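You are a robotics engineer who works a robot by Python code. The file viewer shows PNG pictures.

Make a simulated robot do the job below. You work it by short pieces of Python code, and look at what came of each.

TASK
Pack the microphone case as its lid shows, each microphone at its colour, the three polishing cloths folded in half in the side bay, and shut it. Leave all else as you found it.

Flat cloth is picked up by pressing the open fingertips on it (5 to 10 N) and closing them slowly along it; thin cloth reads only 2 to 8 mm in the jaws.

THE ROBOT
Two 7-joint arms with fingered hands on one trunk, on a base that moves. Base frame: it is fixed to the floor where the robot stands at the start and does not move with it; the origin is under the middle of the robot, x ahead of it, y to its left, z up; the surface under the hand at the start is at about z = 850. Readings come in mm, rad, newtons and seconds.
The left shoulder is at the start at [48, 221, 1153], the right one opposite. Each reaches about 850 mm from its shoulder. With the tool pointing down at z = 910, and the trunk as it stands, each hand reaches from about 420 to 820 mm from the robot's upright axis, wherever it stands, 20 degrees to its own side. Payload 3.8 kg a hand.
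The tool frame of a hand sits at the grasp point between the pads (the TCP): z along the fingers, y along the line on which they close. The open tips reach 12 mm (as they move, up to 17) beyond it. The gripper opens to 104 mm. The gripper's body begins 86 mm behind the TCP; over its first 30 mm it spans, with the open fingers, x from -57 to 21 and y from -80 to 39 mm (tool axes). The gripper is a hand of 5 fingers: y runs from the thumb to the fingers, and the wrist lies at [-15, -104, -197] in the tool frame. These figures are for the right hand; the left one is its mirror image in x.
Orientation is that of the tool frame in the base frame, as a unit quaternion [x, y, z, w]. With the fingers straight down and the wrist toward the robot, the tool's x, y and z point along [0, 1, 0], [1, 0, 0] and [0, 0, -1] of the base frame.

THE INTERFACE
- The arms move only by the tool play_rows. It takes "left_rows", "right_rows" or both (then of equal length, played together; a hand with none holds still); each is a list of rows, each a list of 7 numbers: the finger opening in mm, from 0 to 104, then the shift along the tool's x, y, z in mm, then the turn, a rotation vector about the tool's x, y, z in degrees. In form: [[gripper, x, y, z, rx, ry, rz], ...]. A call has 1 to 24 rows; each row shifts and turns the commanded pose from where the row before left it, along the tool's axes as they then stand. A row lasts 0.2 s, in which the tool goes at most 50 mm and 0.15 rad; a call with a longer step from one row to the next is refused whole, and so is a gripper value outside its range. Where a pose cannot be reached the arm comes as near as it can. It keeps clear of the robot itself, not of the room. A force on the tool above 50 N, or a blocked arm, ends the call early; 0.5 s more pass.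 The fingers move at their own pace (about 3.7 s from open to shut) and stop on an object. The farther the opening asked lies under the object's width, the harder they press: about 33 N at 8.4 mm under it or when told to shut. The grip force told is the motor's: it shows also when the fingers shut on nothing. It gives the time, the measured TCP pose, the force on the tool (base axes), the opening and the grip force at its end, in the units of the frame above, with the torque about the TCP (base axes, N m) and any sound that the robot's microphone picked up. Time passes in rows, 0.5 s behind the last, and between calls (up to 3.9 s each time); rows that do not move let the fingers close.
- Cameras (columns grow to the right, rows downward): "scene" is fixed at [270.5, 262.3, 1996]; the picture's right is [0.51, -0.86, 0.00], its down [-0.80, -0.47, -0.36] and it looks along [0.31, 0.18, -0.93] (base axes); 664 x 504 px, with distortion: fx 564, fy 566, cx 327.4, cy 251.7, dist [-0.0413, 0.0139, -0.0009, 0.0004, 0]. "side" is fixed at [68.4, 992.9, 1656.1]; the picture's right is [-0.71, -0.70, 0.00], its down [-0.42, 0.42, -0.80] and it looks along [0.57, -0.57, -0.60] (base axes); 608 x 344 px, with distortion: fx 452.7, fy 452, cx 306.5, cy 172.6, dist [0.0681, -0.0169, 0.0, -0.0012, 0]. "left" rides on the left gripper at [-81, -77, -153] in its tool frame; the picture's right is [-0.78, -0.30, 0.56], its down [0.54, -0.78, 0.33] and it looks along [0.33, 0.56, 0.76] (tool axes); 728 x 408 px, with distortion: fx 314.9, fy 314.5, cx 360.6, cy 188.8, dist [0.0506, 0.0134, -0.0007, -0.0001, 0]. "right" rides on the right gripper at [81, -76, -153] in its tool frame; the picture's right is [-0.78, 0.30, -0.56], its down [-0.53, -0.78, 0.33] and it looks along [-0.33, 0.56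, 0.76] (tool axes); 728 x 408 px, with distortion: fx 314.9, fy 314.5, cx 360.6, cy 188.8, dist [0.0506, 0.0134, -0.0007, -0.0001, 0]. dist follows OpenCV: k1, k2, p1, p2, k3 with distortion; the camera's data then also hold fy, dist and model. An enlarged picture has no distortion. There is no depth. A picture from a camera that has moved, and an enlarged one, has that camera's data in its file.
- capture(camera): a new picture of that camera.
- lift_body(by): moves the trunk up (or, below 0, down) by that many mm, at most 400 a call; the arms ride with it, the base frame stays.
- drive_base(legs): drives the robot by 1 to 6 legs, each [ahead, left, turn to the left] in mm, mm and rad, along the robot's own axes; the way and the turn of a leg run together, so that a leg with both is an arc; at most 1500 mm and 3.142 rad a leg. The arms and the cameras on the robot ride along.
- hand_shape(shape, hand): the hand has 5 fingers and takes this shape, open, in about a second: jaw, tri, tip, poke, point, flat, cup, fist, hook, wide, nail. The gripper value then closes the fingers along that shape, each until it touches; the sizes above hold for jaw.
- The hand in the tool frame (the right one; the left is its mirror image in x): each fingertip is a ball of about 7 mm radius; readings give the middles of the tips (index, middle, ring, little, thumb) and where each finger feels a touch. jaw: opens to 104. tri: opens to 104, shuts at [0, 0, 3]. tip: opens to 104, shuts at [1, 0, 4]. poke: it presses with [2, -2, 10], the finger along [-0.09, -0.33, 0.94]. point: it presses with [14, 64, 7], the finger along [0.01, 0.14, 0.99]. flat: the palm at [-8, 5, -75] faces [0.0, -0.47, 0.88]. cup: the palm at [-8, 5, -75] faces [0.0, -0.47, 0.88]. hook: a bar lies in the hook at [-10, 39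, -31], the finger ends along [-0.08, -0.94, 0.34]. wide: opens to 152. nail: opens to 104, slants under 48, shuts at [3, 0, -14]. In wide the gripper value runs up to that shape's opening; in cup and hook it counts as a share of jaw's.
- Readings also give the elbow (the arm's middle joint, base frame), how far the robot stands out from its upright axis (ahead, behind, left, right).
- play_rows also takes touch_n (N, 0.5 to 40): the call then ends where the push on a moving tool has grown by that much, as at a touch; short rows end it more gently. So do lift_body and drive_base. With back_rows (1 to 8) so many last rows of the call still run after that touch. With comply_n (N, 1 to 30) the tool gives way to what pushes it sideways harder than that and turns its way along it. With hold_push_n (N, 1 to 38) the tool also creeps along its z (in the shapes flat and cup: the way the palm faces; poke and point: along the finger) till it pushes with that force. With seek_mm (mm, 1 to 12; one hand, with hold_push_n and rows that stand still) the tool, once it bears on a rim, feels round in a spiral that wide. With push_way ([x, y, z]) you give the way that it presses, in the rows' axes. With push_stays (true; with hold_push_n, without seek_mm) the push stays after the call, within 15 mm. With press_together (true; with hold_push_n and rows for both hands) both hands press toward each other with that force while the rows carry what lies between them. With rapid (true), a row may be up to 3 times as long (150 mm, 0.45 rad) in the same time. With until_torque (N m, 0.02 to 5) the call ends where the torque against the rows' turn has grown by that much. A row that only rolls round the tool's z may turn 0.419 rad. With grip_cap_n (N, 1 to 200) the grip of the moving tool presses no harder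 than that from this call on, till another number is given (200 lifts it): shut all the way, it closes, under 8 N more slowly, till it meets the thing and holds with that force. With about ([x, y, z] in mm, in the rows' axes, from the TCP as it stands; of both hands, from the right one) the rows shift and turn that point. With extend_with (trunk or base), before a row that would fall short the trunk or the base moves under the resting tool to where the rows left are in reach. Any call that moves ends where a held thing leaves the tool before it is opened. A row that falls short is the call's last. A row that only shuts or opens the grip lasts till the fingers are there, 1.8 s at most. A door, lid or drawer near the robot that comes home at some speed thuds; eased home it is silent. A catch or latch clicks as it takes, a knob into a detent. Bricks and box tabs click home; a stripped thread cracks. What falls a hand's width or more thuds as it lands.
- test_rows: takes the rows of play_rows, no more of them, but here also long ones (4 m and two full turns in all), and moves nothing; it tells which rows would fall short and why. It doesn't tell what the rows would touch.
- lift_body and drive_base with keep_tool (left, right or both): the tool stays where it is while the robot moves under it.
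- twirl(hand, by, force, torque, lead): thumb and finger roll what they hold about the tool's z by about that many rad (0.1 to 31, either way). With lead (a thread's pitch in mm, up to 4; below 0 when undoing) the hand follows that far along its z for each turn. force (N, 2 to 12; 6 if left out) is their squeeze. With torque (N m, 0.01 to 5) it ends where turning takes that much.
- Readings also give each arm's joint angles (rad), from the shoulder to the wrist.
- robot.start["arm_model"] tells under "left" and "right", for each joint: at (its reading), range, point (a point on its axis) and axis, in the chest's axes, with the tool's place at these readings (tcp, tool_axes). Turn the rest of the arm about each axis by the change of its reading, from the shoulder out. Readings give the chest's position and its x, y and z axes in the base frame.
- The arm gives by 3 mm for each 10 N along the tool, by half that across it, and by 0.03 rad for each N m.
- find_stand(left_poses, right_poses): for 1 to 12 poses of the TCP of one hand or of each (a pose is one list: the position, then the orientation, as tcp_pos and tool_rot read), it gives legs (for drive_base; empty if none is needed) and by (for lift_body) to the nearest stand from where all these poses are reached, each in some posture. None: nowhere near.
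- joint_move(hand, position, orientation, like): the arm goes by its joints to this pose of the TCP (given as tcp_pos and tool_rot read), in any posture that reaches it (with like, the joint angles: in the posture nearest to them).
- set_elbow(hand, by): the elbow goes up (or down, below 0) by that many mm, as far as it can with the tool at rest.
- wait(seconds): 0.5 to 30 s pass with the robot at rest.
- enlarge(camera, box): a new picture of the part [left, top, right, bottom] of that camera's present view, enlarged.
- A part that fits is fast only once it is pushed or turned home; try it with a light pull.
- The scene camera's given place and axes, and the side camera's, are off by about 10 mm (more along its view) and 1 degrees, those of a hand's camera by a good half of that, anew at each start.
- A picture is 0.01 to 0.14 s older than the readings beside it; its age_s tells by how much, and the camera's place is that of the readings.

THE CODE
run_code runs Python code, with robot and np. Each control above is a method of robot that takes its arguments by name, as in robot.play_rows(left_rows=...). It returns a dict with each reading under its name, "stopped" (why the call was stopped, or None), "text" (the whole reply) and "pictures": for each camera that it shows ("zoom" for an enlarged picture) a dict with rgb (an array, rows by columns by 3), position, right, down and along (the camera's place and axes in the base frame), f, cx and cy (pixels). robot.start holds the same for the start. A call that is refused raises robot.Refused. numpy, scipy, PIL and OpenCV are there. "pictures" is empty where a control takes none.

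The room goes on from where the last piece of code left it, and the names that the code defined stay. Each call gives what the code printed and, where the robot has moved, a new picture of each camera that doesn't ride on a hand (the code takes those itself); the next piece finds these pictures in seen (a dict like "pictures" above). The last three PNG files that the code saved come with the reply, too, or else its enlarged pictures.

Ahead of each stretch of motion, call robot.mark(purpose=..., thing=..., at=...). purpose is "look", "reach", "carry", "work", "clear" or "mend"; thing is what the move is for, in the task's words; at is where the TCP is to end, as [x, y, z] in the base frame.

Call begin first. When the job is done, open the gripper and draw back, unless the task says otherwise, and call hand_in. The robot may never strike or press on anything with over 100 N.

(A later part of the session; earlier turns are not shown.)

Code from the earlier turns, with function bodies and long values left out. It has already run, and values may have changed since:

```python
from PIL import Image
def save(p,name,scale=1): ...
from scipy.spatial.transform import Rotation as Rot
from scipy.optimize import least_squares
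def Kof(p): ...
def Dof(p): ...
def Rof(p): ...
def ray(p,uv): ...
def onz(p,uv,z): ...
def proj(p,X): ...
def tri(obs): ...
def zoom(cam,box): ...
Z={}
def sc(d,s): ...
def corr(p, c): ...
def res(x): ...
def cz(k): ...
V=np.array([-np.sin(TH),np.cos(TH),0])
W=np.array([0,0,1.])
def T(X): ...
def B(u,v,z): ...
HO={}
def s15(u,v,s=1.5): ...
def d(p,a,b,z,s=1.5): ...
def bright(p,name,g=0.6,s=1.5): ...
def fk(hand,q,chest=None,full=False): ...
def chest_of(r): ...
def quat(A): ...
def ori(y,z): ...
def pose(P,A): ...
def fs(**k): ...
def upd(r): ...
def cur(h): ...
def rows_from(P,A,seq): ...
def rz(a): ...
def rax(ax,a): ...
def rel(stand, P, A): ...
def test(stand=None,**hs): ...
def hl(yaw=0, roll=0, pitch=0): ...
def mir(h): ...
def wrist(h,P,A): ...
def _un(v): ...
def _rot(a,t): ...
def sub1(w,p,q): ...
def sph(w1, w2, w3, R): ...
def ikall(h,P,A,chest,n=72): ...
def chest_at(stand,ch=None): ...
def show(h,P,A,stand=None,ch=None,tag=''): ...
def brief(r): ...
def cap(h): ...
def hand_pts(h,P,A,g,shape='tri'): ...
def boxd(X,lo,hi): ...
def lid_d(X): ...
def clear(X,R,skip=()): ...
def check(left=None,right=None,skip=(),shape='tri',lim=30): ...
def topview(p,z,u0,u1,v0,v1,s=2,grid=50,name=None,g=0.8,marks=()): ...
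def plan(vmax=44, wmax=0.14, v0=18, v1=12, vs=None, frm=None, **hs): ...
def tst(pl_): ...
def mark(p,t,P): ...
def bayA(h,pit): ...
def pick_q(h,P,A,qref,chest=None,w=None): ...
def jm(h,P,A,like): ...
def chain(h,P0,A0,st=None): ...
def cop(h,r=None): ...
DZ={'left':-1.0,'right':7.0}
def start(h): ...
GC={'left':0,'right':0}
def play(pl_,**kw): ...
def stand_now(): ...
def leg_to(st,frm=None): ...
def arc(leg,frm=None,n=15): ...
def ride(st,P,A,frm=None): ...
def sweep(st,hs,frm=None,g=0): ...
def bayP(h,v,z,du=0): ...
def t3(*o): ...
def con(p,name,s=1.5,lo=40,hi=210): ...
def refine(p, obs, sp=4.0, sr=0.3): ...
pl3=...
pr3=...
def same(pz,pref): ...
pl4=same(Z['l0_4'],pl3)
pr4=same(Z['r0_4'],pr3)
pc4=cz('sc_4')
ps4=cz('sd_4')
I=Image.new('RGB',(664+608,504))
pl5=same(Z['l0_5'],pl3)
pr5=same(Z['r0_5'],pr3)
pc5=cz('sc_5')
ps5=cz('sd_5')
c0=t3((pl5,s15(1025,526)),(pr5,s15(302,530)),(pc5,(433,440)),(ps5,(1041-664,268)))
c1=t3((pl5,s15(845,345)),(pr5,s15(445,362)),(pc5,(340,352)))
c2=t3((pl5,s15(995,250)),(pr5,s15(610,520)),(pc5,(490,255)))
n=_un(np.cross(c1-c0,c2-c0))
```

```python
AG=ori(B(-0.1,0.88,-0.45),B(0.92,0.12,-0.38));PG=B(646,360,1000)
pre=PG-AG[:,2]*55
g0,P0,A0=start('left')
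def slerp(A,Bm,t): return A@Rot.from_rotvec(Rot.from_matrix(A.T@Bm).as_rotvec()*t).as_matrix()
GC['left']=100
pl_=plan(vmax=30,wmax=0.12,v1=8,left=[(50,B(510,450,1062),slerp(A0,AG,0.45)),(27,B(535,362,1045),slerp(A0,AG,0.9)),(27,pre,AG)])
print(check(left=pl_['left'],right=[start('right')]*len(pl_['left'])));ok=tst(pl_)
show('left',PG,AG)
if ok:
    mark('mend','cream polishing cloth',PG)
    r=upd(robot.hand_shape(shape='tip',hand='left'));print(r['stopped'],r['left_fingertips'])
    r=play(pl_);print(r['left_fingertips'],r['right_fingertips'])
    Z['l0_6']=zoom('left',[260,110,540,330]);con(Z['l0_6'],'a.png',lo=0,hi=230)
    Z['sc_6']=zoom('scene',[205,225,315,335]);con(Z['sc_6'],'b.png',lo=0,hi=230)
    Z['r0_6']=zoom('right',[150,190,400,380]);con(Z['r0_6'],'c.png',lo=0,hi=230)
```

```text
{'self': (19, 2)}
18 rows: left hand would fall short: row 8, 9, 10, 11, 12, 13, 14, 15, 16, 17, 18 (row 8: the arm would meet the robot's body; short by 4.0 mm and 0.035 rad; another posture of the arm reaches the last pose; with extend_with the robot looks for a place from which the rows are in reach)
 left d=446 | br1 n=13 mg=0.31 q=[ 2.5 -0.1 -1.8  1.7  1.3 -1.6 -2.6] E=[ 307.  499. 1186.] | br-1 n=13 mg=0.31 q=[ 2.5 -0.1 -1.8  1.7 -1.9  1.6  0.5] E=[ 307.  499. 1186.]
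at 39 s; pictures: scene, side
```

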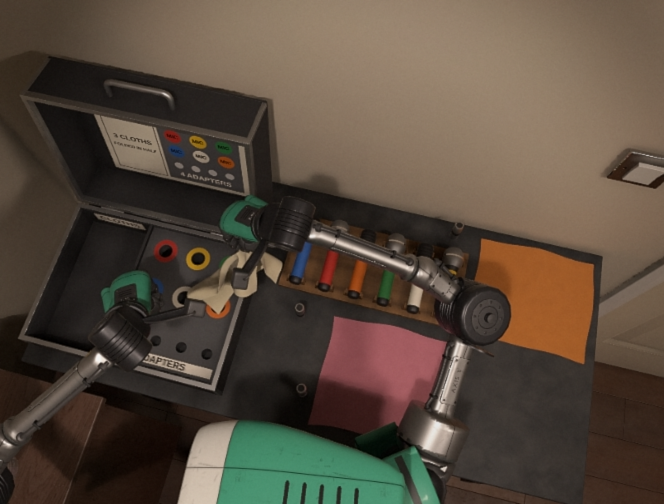

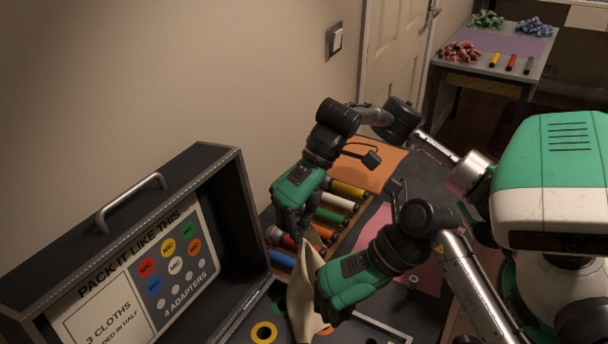

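```python
gR,P0r,A0r=start('right');gL,P0,A0=start('left')
A1r=A0r@rax([1,0,0],-12)
P1r=B(615,470,1195)
A1=rz(-10)@A0@rax([0,1,0],0)
pl_=plan(vmax=22,v0=8,v1=8,left=[(70,B(485,585,1060),slerp(A0,A1,.5)),(45,B(465,625,1045),A1)],right=[(0,B(640,425,1140),slerp(A0r,A1r,.5)),(0,P1r,A1r)])
print(check(**pl_,lim=60));ok=tst(pl_)
show('right',P1r,A1r)
for a in(-90,-60,-30,0):
  for tl in(45,60):
    d_=B(np.cos(np.radians(a)),np.sin(np.radians(a)),0);A=ori(np.cross(W,d_),d_*np.sin(np.radians(tl))-W*np.cos(np.radians(tl)))
    show('left',B(590,490,985),A,tag=f'{a} {tl}')
```

```text
{'r:lid': (42, 0), 'self': (33, 0)}
8 rows: every row is in reach
 right d=508 | br1 n=19 mg=0.31 q=[ 2.4  0.5 -1.2  1.4 -1.6  1.5 -2.7] E=[ 601.   83. 1154.] | br-1 n=19 mg=0.52 q=[ 2.4  0.5 -1.2  1.4  1.6 -1.5  0.4] E=[ 601.   83. 1154.]
-90 45 left d=473 | br1 n=33 mg=0.90 q=[ 1.7  0.7 -1.1  1.6  1.9 -1.1  0.5] E=[183. 684. 991.] | br-1 n=33 mg=0.41 q=[ 1.4  0.5 -0.6  1.6 -1.6  1.4 -2.6] E=[220. 651. 919.]
-90 60 left d=480 | br1 n=32 mg=0.85 q=[ 1.5  0.6 -0.8  1.6  1.9 -1.2  0.5] E=[188. 669. 929.] | br-1 n=32 mg=0.42 q=[ 1.2  0.4 -0.4  1.6 -1.5  1.4 -2.6] E=[228. 620. 871.]
-60 45 left d=387 | br1 n=41 mg=0.52 q=[ 1.2  0.4 -0.5  2.   1.  -1.5  1.1] E=[213. 629. 869.] | br-1 n=41 mg=0.52 q=[ 1.2  0.4 -0.5  2.  -2.1  1.5 -2. ] E=[213. 629. 869.]
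-60 60 left d=377 | br1 n=40 mg=0.48 q=[ 2.4  1.  -1.9  2.   1.7 -0.3  1.4] E=[  97.  690. 1093.] | br-1 n=40 mg=0.48 q=[ 2.4  1.  -1.9  2.  -1.5  0.3 -1.7] E=[  97.  690. 1093.]
-30 45 left d=343 | br1 n=39 mg=0.34 q=[ 2.6  0.7 -2.   2.2  1.1 -1.   2.4] E=[ 137.  654. 1166.] | br-1 n=32 mg=0.34 q=[ 2.6  0.7 -2.   2.2 -2.   1.  -0.7] E=[ 137.  654. 1166.]
-30 60 left d=313 | br1 n=35 mg=0.23 q=[ 0.8 -0.1 -0.3  2.3  0.1 -1.6  1.3] E=[243. 467. 774.] | br-1 n=32 mg=0.23 q=[ 2.6  0.8 -2.   2.3 -2.4  0.8 -0.4] E=[ 118.  671. 1141.]
0 45 left d=368 | br1 n=15 mg=0.24 q=[ 2.2  0.5 -1.5  2.1  0.9 -1.8  2.7] E=[ 237.  644. 1101.] | br-1 n=15 mg=0.42 q=[ 2.5  0.4 -1.8  2.1 -2.   1.5 -0.3] E=[ 213.  615. 1180.]
0 60 left d=331 | br1 n=25 mg=0.19 q=[ 0.9 -0.2 -0.7  2.2 -0.6 -1.8  1.7] E=[263. 458. 786.] | br-1 n=24 mg=0.30 q=[ 2.6  0.4 -2.   2.2 -2.2  1.5  0. ] E=[ 206.  618. 1181.]
at 39 s; pictures: scene, side
```

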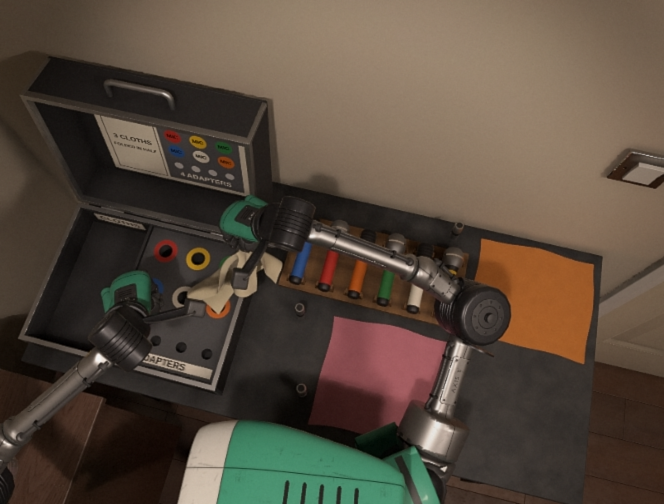

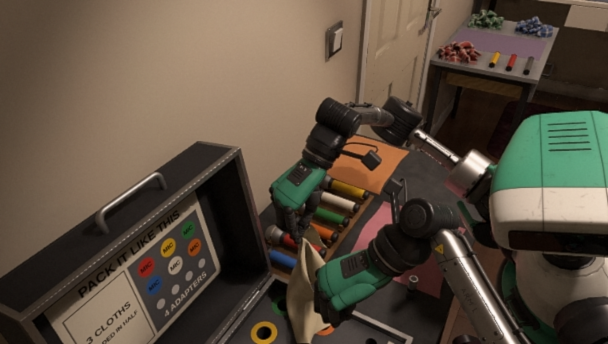

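```python
def Aaz(h,a,tl):
    d_=B(np.cos(np.radians(a)),np.sin(np.radians(a)),0);return ori(np.cross(W,d_)*(1 if h=='left' else -1),d_*np.sin(np.radians(tl))-W*np.cos(np.radians(tl)))
A1=Aaz('left',-60,45);P1=B(535,590,1035)
GC['left']=100
pl_=plan(vmax=20,wmax=0.1,v0=8,v1=6,left=[(60,B(505,580,1055),slerp(A0,A1,.5)),(40,P1,A1)],right=[(0,B(640,425,1140),slerp(A0r,A1r,.5)),(0,P1r,A1r)])
print(check(**pl_,lim=60));ok=tst(pl_)
if ok:
    mark('mend','cream polishing cloth',P1)
    r=upd(robot.hand_shape(shape='tip',hand='left'));print(r['stopped'],r['left_fingertips'])
    r=play(pl_);print(r['left_fingertips'],r['right_fingertips'])
    Z['l0_6']=cap('left');con(Z['l0_6'],'a.png',lo=0,hi=230)
    Z['r0_6']=cap('right');con(Z['r0_6'],'b.png',lo=0,hi=230)
    Z['sd_6']=zoom('side',[230,170,380,344]);con(Z['sd_6'],'c.png',lo=0,hi=230,s=2)
```

```text
{'r:lid': (41, 0), 'self': (38, 0)}
10 rows: every row is in reach
None [[-3.7, 54.7, 3.9], [10.2, -4.0, -44.1], [26.2, -8.1, -55.7], [36.4, -7.1, -62.5], [0.7, -56.9, 3.1]]
t=43.4 stopped=None
 left: T=[ 534.1  589.6 1035.2] w=39.5 gf=0.0 F=[ 0.3  0.3 -1.2] q=[2.019, 1.112, -1.293, 1.89, 1.792, -0.962, 0.997] E=[  63.4  698.  1044. ]
 right: T=[ 614.   469.5 1194.4] w=0.0 gf=33.4 F=[-0.1  0.2 -0.1] q=[2.485, 0.555, -1.316, 1.429, 1.691, -1.401, 0.44] E=[ 592.7   67.  1170.9]
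  err left [-0.9 -0.4  0.2] 0.2
  err right [-1.  -0.5 -0.6] 0.2
["left joints allow a turn about the tool's z of: [2.443, -2.269]", "right joints allow a turn about the tool's z of: [1.92, -1.396]"]
[[0.4, 27.0, 3.8], [9.2, -4.0, -47.0], [25.2, -7.2, -55.1], [36.4, -7.1, -62.5], [-0.1, -28.5, 2.3]] [[9.8, 11.2, 5.9], [-10.3, -4.7, -1.1], [-23.8, -5.7, -64.9], [-37.0, -6.4, -69.5], [3.7, 2.7, 0.0]]
at 45 s; pictures: scene, side, a.png, b.png, c.png
```

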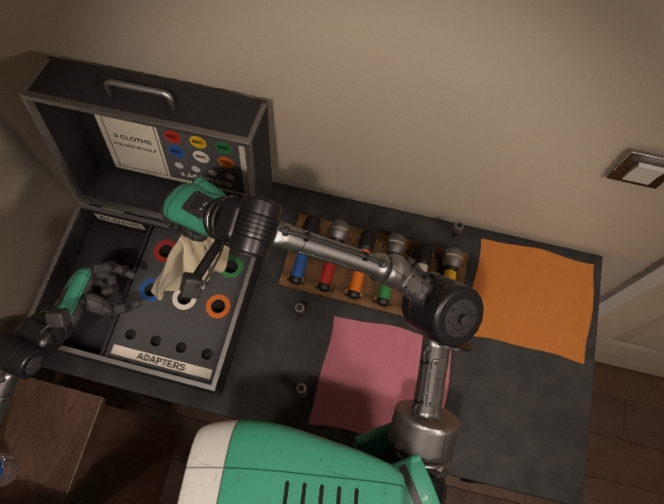

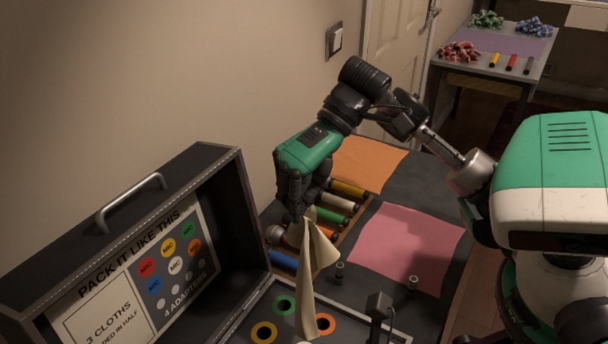

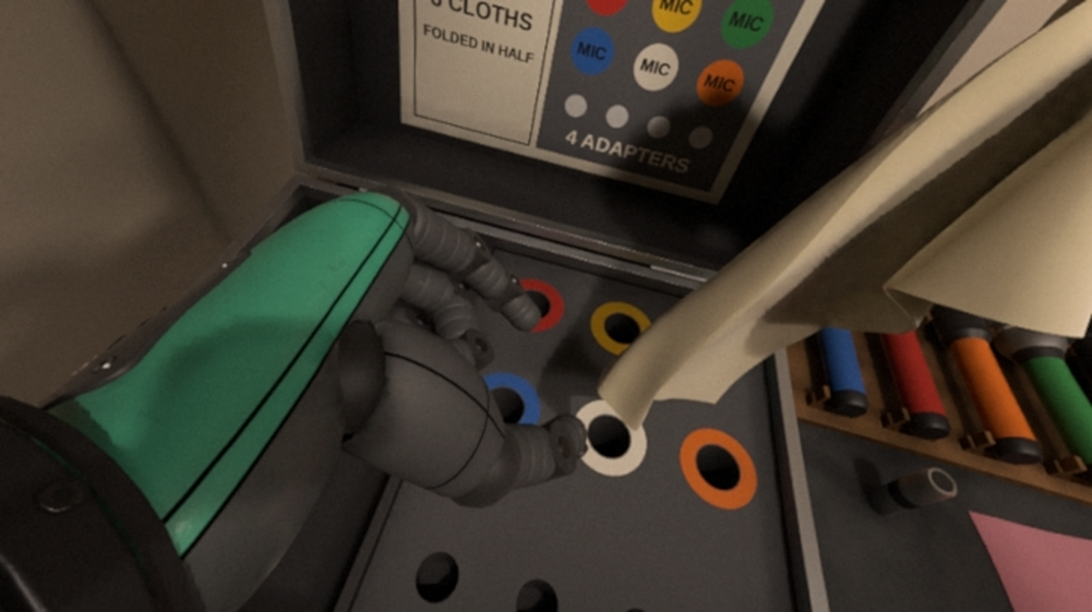

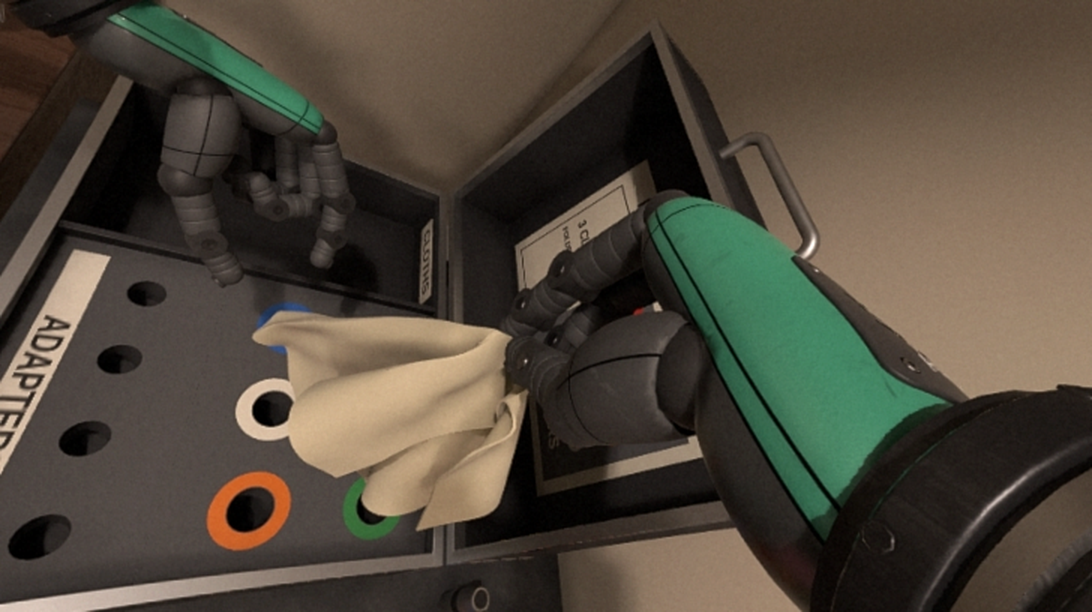

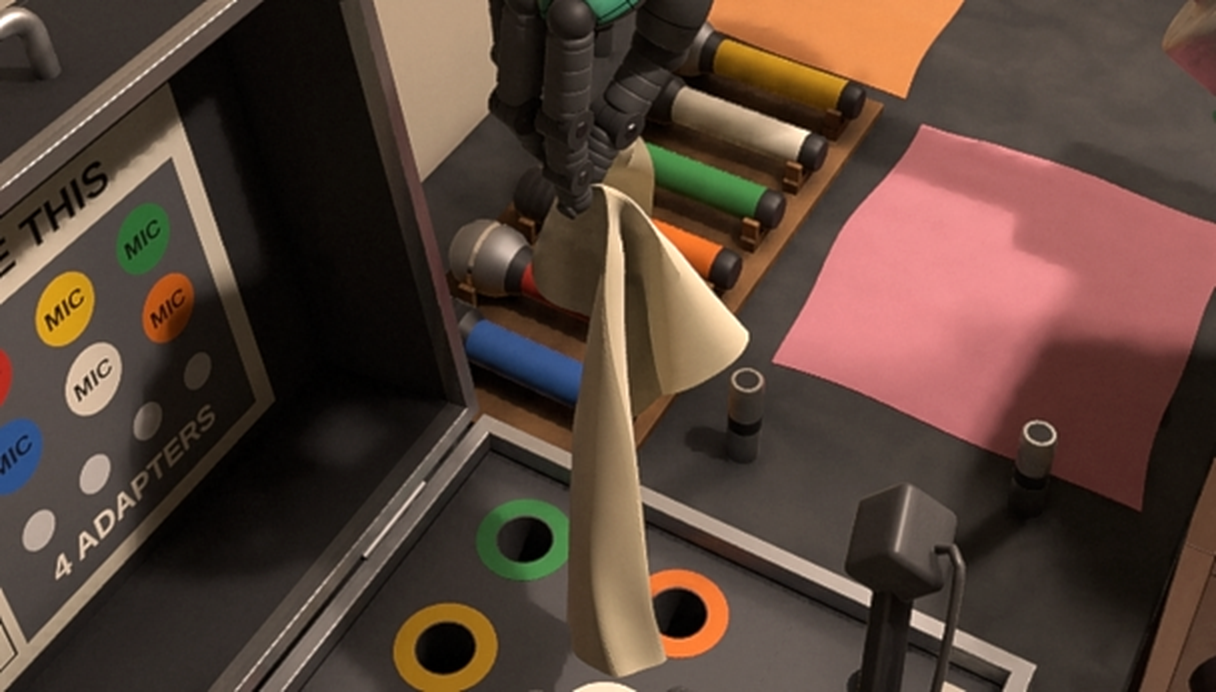

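```python
Z['l0_7']=zoom('left',[380,160,620,300]);Z['r0_7']=zoom('right',[150,190,360,365]);Z['sc_7']=zoom('scene',[140,230,235,320]);Z['sd_7']=zoom('side',[270,270,345,344])
con(Z['l0_7'],'a.png',lo=10,hi=190);con(Z['r0_7'],'b.png',lo=10,hi=210)
I=Image.new('RGB',(664+608,504));I.paste(Image.fromarray(Z['sc_7']['rgb']),(0,0));I.paste(Image.fromarray(Z['sd_7']['rgb']),(664,0));I.save('c.png')
```

```text
at 45 s; pictures: a.png, b.png, c.png
```

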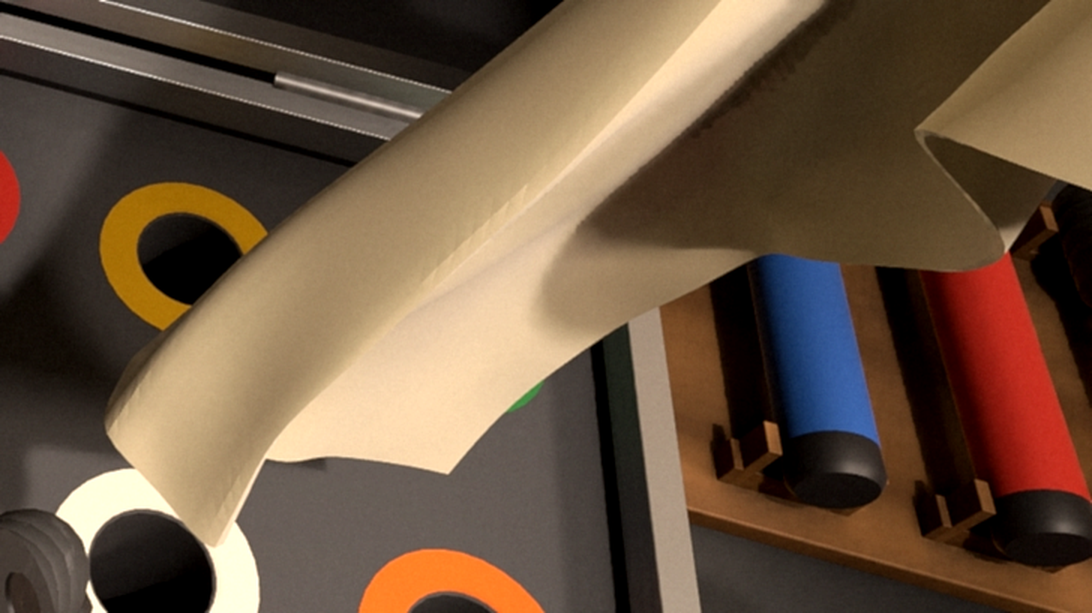

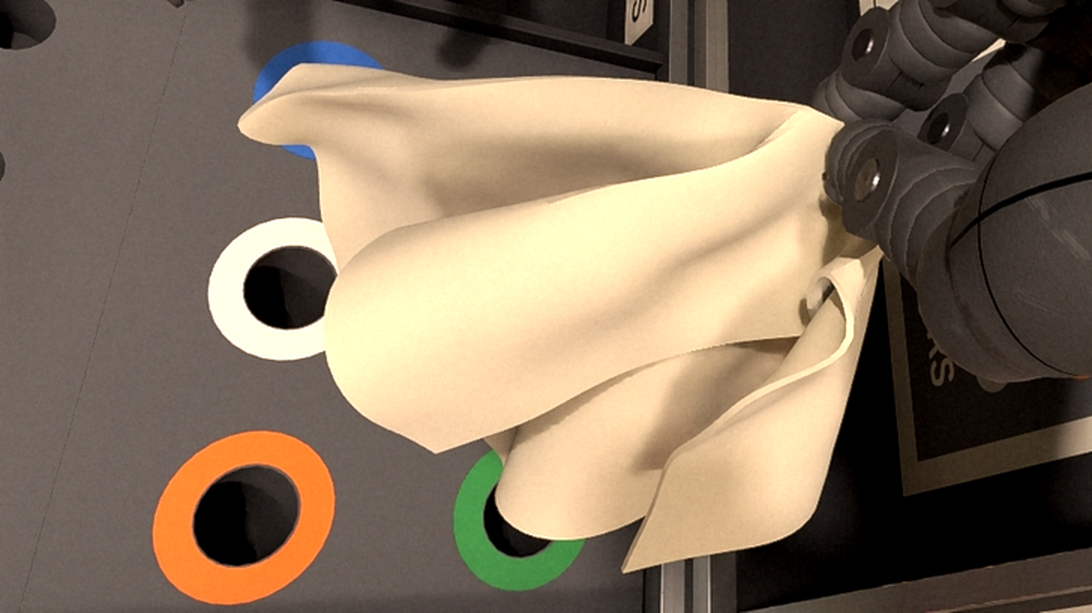

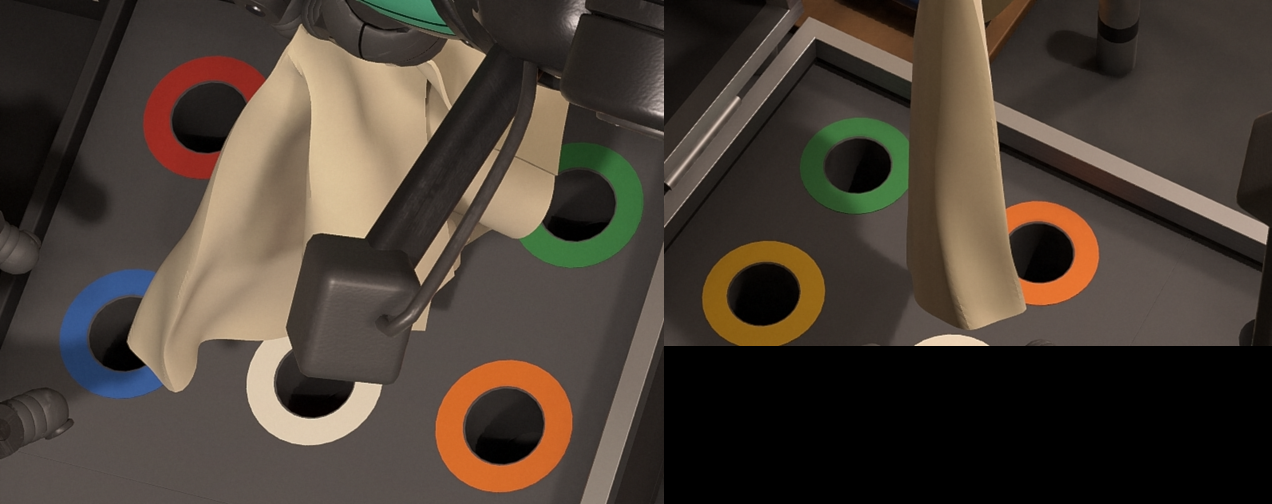

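```python
pl6=refine(cz('l0_6'),[(HO['yellow'],s15(621,328)),(HO['white'],s15(609,437)),(HO['orange'],s15(718,467)),(HO['h2'],s15(437,577))])
pr6=refine(cz('r0_7'),[(HO['orange'],s15(245,515)),(HO['white'],s15(290,287))])
pl7=same(Z['l0_7'],pl6);pc7=cz('sc_7');ps7=cz('sd_7')
e0=t3((pl7,s15(450,472)),(pc7,(425,331)))
e1=t3((pl7,s15(265,460)),(pc7,(197,341)),(pr6,s15(313,146)))
e2=t3((pl7,s15(218,545)),(pc7,(180,391)),(pr6,s15(238,125)),(ps7,(1025-664,310)))
e3=t3((pl7,s15(107,425)),(pc7,(127,343)),(pr6,s15(300,63)),(ps7,(966-664,328)))
e4=t3((pl7,s15(135,355)),(pr6,s15(385,68)),(ps7,(912-664,300)))
print([round(np.linalg.norm(a_-b_),1) for a_,b_ in((e0,e1),(e1,e2),(e2,e3),(e3,e4))])
```

```text
shift [ -6.2 -54.  -48.7] [ 6.1 -7.  -7.3] res 34.8
shift [ 1.8 -3.2  1.1] [-0.1  0.1 -0.1] res 0.3
[585.4 486.3 963.6] [2.7, 2.7]
[ 545.9  532.4 1021.6] [18.1, 9.4, 8.9]
[ 534.2  538.9 1009.3] [19.0, 6.1, 7.0, 7.4]
[ 545.2  558.1 1011.5] [22.0, 7.9, 8.3, 7.5]
[ 565.8  556.6 1005.7] [22.8, 16.2, 9.0]
[np.float64(84.0), np.float64(18.2), np.float64(22.3), np.float64(21.4)]
at 45 s; pictures: none, as the robot has not moved
```

```python
print({k:np.round(proj(cz('l0_6'),HO[k])*1.5) for k in HO})
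pl6=refine(cz('l0_6'),[(HO['yellow'],s15(621,328)),(HO['white'],s15(609,437)),(HO['orange'],s15(718,467)),(HO['h1'],s15(437,577))])
pl7=same(Z['l0_7'],pl6)
e0=t3((pl7,s15(450,472)),(pc7,(425,331)))
e1=t3((pl7,s15(265,460)),(pc7,(197,341)),(pr6,s15(313,146)))
e2=t3((pl7,s15(218,545)),(pc7,(180,391)),(pr6,s15(238,125)),(ps7,(1025-664,310)))
e3=t3((pl7,s15(107,425)),(pc7,(127,343)),(pr6,s15(300,63)),(ps7,(966-664,328)))
e4=t3((pl7,s15(135,355)),(pr6,s15(385,68)),(ps7,(912-664,300)))
print([round(np.linalg.norm(a_-b_),1) for a_,b_ in((e0,e1),(e1,e2),(e2,e3),(e3,e4))])
```

```text
{'red': array([533., 301.]), 'yellow': array([622., 325.]), 'green': array([714., 350.]), 'blue': array([503., 403.]), 'white': array([609., 432.]), 'orange': array([718., 464.]), 'h1': array([437., 570.]), 'h2': array([537., 599.]), 'h3': array([638., 630.]), 'h4': array([743., 664.])}
shift [2.4 1.  0.9] [-0.   0.2  0.3] res 1.2
[587.9 488.5 963.6] [0.4, 0.4]
[ 553.   541.7 1014.8] [2.2, 1.5, 1.6]
[ 537.2  545.6 1009.3] [0.6, 0.8, 1.0, 0.5]
[ 548.1  565.5 1015.3] [1.0, 1.2, 1.0, 1.3]
[ 567.4  565.8 1016.3] [5.4, 3.0, 2.9]
[np.float64(81.7), np.float64(17.2), np.float64(23.4), np.float64(19.3)]
at 45 s; pictures: none, as the robot has not moved
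```

```python
AG=Aaz('left',-42,55);PG=B(557,546,1029)
pl_=plan(vmax=14,wmax=0.1,v0=8,v1=5,left=[(52,PG-AG[:,2]*42,AG),(52,PG,AG)])
print(check(left=pl_['left'],right=[start('right')]*len(pl_['left'])));ok=tst(pl_)
if ok:
    mark('mend','cream polishing cloth',PG)
    r=play(pl_);print(r['left_fingertips'])
    con(zoom('left',[290,150,510,320]),'a.png',lo=10,hi=190);con(zoom('right',[110,160,280,290]),'b.png',lo=10,hi=210);con(zoom('scene',[125,250,205,320]),'c.png',lo=0,hi=210,s=1.2)
```

```text
{}
8 rows: every row is in reach
t=46.8 stopped=None
 left: T=[ 556.6  545.7 1028.6] w=50.5 gf=0.1 F=[ 0.4  0.7 -1.3] q=[2.009, 1.11, -1.342, 2.162, 1.246, -0.859, 1.794] E=[  64.4  697.8 1040.9]
 right: T=[ 614.3  469.7 1194.3] w=0.0 gf=32.8 F=[-0.1 -0.2 -0.1] q=[2.485, 0.555, -1.316, 1.428, 1.691, -1.401, 0.44] E=[ 591.7   67.4 1171. ]
  err left [-0.4 -0.3 -0.4] 0.4
["left joints allow a turn about the tool's z of: [0.524, -2.443]"]
[[0.6, 33.2, 3.8], [9.2, -4.0, -47.0], [25.2, -7.2, -55.1], [36.4, -7.1, -62.5], [0.5, -33.3, 3.4]]
at 47 s; pictures: scene, side, a.png, b.png, c.png
```

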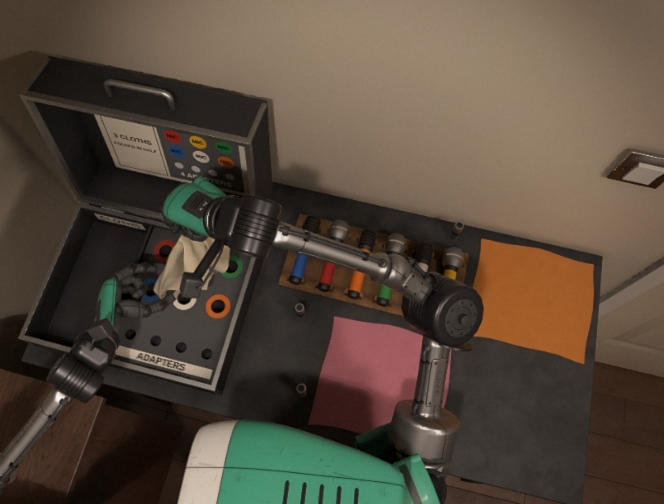

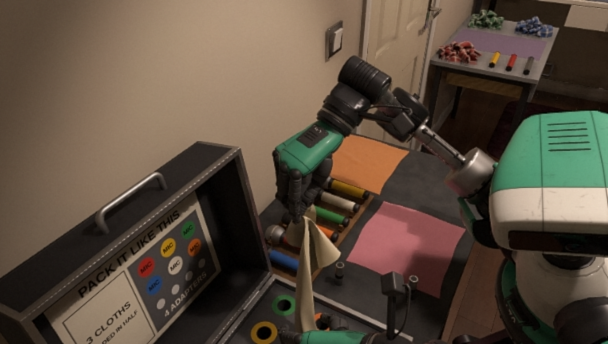

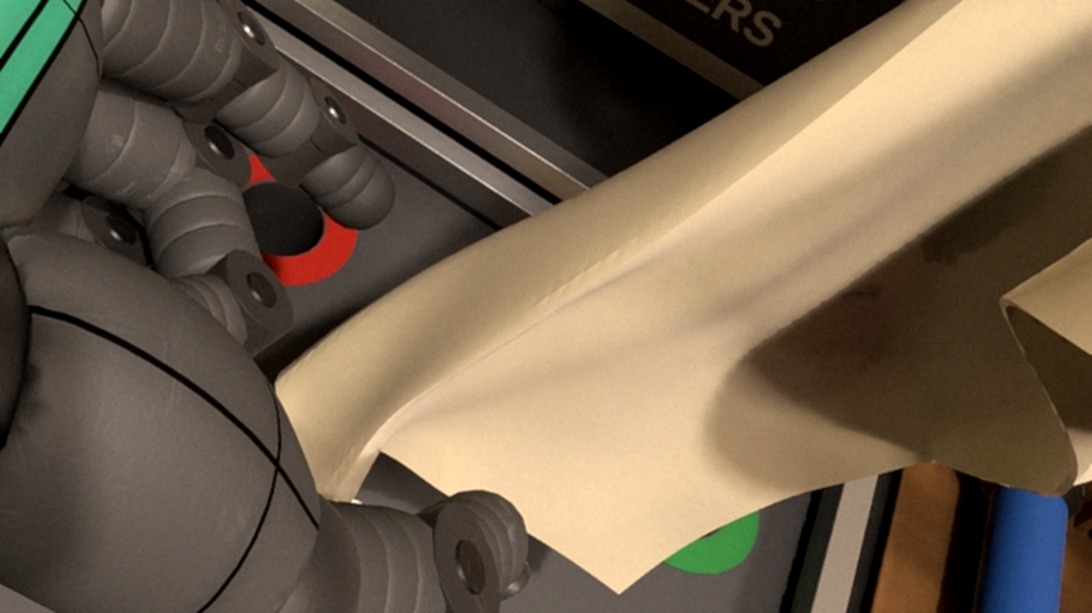

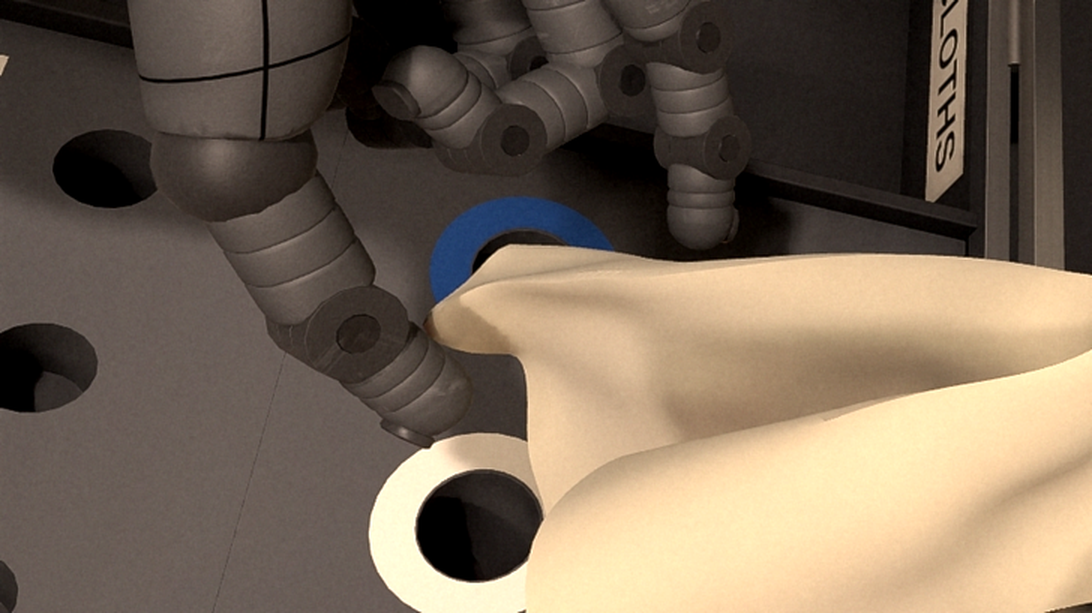

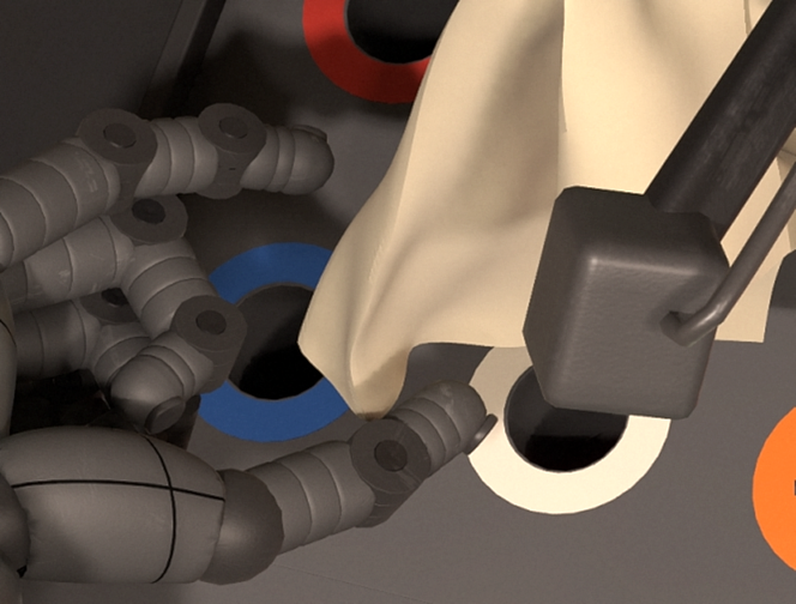

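```python
r=robot.play_rows(left_rows=[[40,0,0,3,0,0,0],[0,0,0,2.5,0,0,0]]+[[0,0,0,0,0,0,0]]*3,grip_cap_n=14);brief(r);GC['left']=0;print(r['left_fingertips'],r['text'][-200:])
con(zoom('left',[290,150,510,320]),'a.png',lo=10,hi=190);con(zoom('right',[110,160,280,290]),'b.png',lo=10,hi=210);con(zoom('scene',[125,250,205,320]),'c.png',lo=0,hi=210,s=1.2)
```

```text
t=48.4 stopped=None
 left: T=[ 560.2  542.8 1025.8] w=14.1 gf=0.0 F=[ 0.4  0.8 -1.4] q=[2.004, 1.096, -1.344, 2.161, 1.225, -0.859, 1.808] E=[  68.8  698.8 1040.9]
 right: T=[ 614.2  469.6 1194.4] w=0.0 gf=32.7 F=[-0.1 -0.3  0. ] q=[2.485, 0.555, -1.316, 1.428, 1.691, -1.401, 0.44] E=[ 592.8   67.2 1171.1]
[[0.4, 14.1, 4.1], [9.2, -4.0, -47.0], [25.2, -7.2, -55.1], [36.4, -7.1, -62.5], [0.4, -14.5, 2.5]] y, heading: [85.1, 200.2, 0.9]
stands out: [600.0, 380.0, 540.0, 420.0]
chest position: [121.4, 247.6, 1026.9]
chest axes: [[0.5918, 0.7458, -0.3058], [-0.7833, 0.6216, 0.0], [0.1901, 0.2396, 0.9521]]
at 50 s; pictures: scene, side, a.png, b.png, c.png
```

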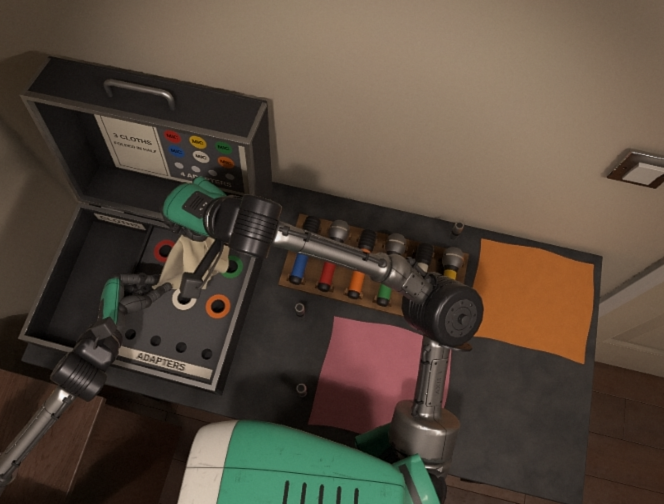

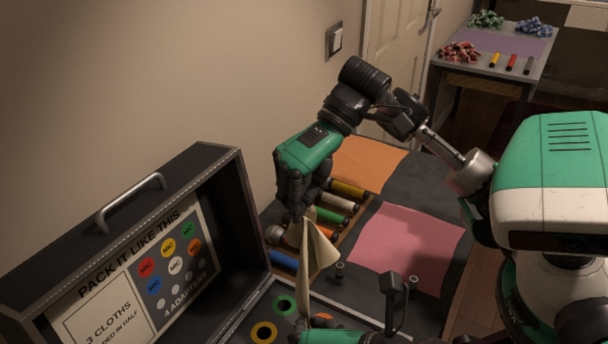

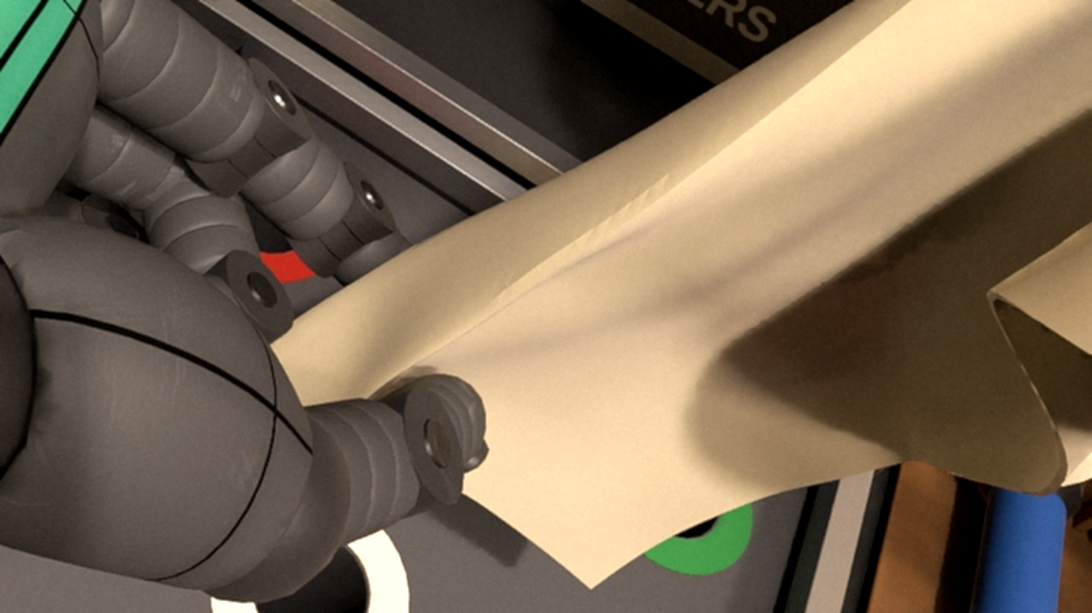

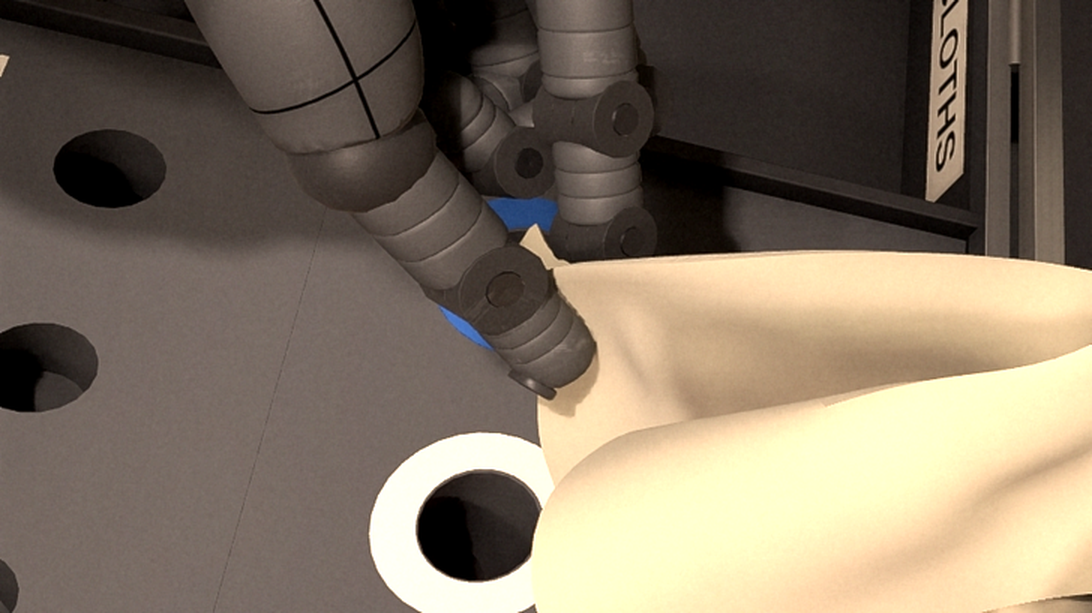

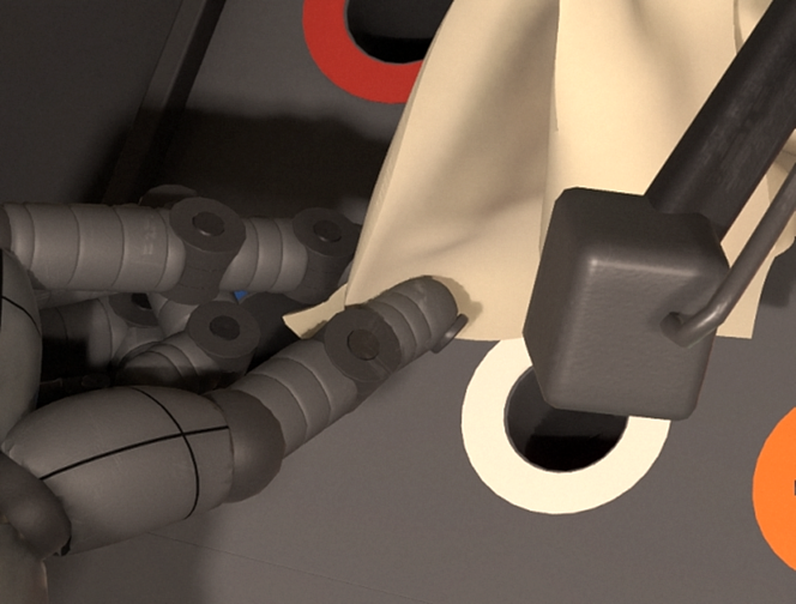

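```python
r=robot.wait(seconds=0.5);brief(r);print(r['left_fingertips'],r['right_fingertips'])
con(zoom('left',[290,150,510,320]),'a.png',lo=10,hi=190);con(zoom('scene',[125,250,205,320]),'c.png',lo=0,hi=210,s=1.2)
```

```text
t=50.6 stopped=None
 left: T=[ 560.2  542.8 1025.8] w=0.0 gf=14.0 F=[ 0.3  0.6 -1.3] q=[2.004, 1.096, -1.344, 2.161, 1.225, -0.859, 1.808] E=[  68.8  698.8 1040.9]
 right: T=[ 614.2  469.6 1194.3] w=0.0 gf=32.8 F=[-0.4 -0.3 -0.1] q=[2.485, 0.555, -1.316, 1.428, 1.691, -1.401, 0.44] E=[ 592.8   67.2 1171.1]
[[-1.8, 5.0, 4.0], [9.1, -2.5, -58.3], [24.5, -5.9, -64.6], [36.3, -5.6, -69.9], [-0.4, -8.5, 3.5]] [[9.8, 11.2, 5.9], [-10.3, -4.7, -1.1], [-23.8, -5.7, -64.9], [-37.0, -6.4, -69.5], [3.7, 2.7, 0.0]]
at 51 s; pictures: scene, side, a.png, c.png
```

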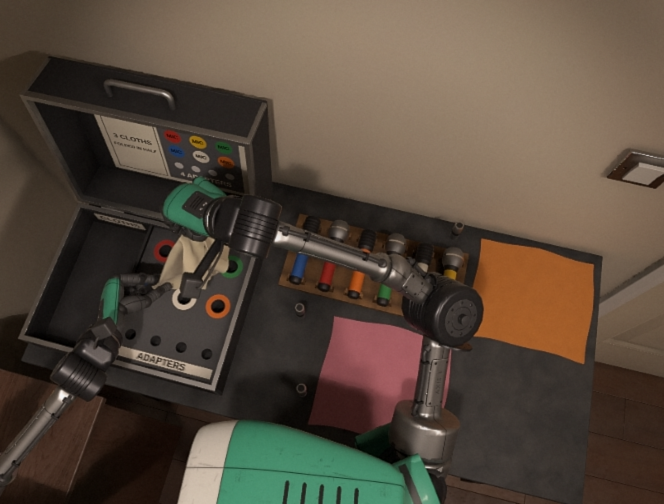

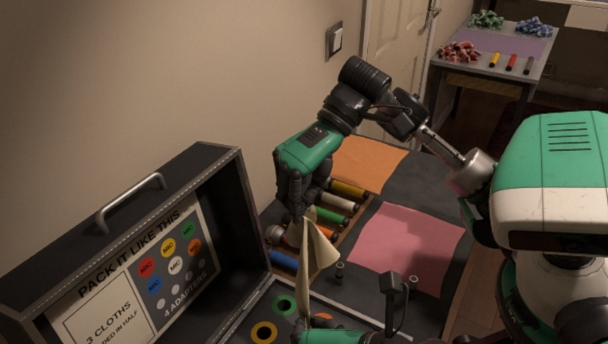

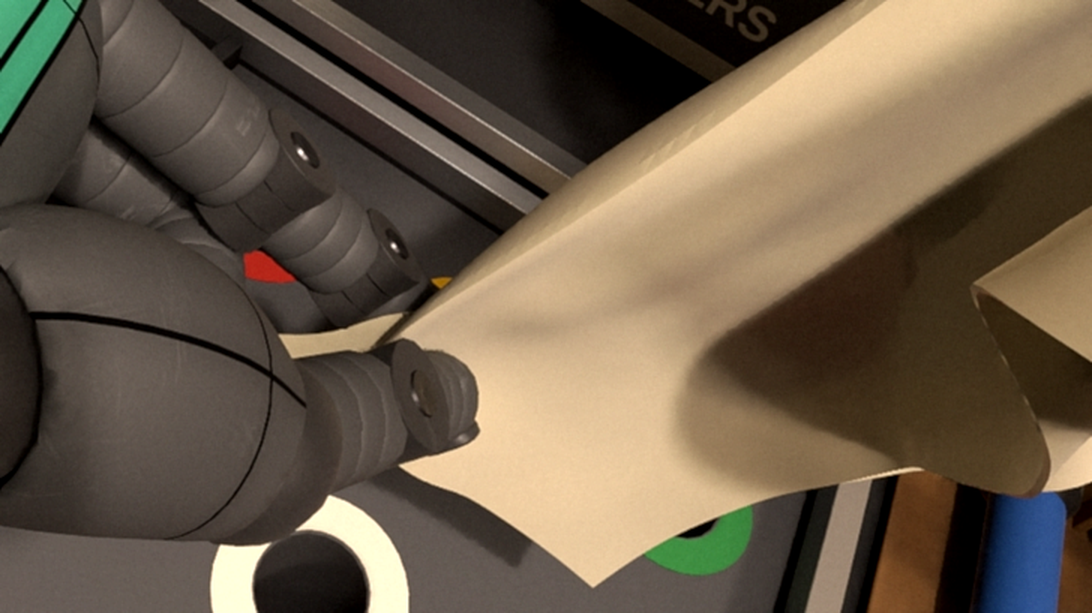

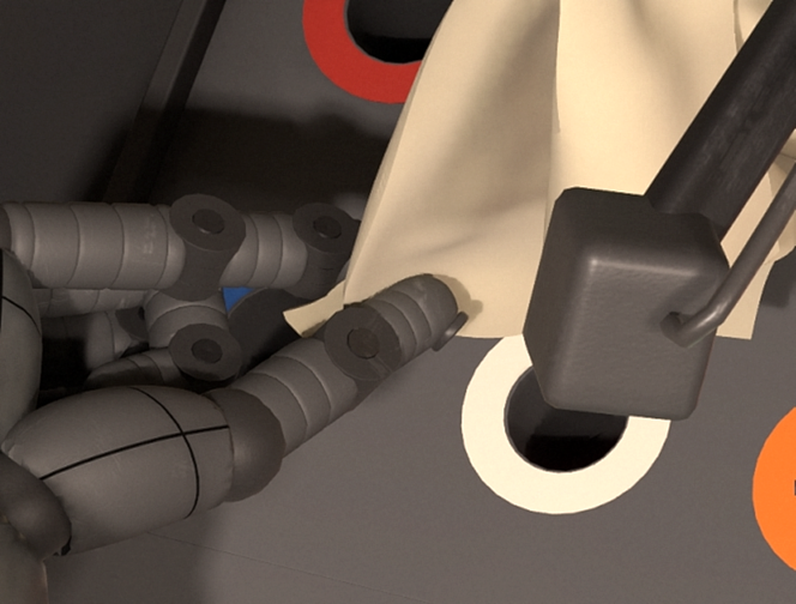

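```python
def pairA(h,az,yaw,pit=0): return rz(az)@rax(V,pit)@hl(-yaw if h=='left' else yaw)
def pair(c,az,hs,yaw=17,pit=0):
    x=rz(az)@V
    return {'left':(c+x*hs+W*DZ['left'],pairA('left',az,yaw,pit)),'right':(c-x*hs+W*DZ['right'],pairA('right',az,yaw,pit))}
pp=pair(B(570,490,1070),55,91.5,19)
(_,PL0,AL0),(_,PR0,AR0)=start('left'),start('right')
pl_=plan(vmax=18,wmax=0.1,v0=6,v1=5,left=[(0,B(522,552,1045),slerp(AL0,pp['left'][1],.5)),(0,)+pp['left']],right=[(0,B(634,450,1145),slerp(AR0,pp['right'][1],.5)),(0,)+pp['right']])
print([round(np.linalg.norm(a_[1]-b_[1])) for a_,b_ in zip(pl_['left'],pl_['right'])])
print(check(**pl_,lim=60));ok=tst(pl_)
if ok:
    mark('mend','cream polishing cloth',pp['left'][0])
    r=play(pl_);print(r['left_fingertips'],r['right_fingertips'])
    con(cap('left'),'a.png',lo=0,hi=220);con(cap('right'),'b.png',lo=0,hi=220);con(zoom('side',[230,200,380,344]),'c.png',lo=0,hi=220,s=1.7)
```

```text
[190, 188, 186, 184, 183, 181, 181, 180, 180, 181, 182, 183]
{'self': (23, 11), 'r:lid': (51, 11)}
12 rows: every row is in reach
t=53.5 stopped=None
 left: T=[ 495.3  542.3 1069.7] w=0.0 gf=14.1 F=[ 3.1 -2.  -0.5] q=[2.424, 0.723, -1.403, 1.881, 1.525, -1.689, 1.155] E=[ 149.4  663.4 1141.8]
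 right: T=[ 644.7  437.2 1077.1] w=0.0 gf=34.0 F=[-2.7  2.1  0.1] q=[2.313, 0.695, -1.372, 1.573, 1.738, -1.414, 0.298] E=[ 617.8   42.3 1121. ]
  err left [ 0.2 -0.1  0.7] 0.1
  err right [-0.3 -0.3  0.1] 0.2
["left joints allow a turn about the tool's z of: [2.443, -1.745]", "right joints allow a turn about the tool's z of: [2.269, -1.396]"]
[[-2.3, 4.5, 4.6], [9.1, -2.5, -58.3], [25.7, -4.1, -65.5], [36.3, -5.6, -69.9], [-0.4, -8.5, 3.5]] [[9.4, 4.7, 4.1], [-10.0, -9.2, -4.8], [-23.8, -5.7, -64.9], [-37.0, -6.4, -69.5], [0.1, 11.3, -5.3]]
at 55 s; pictures: scene, side, a.png, b.png, c.png
```

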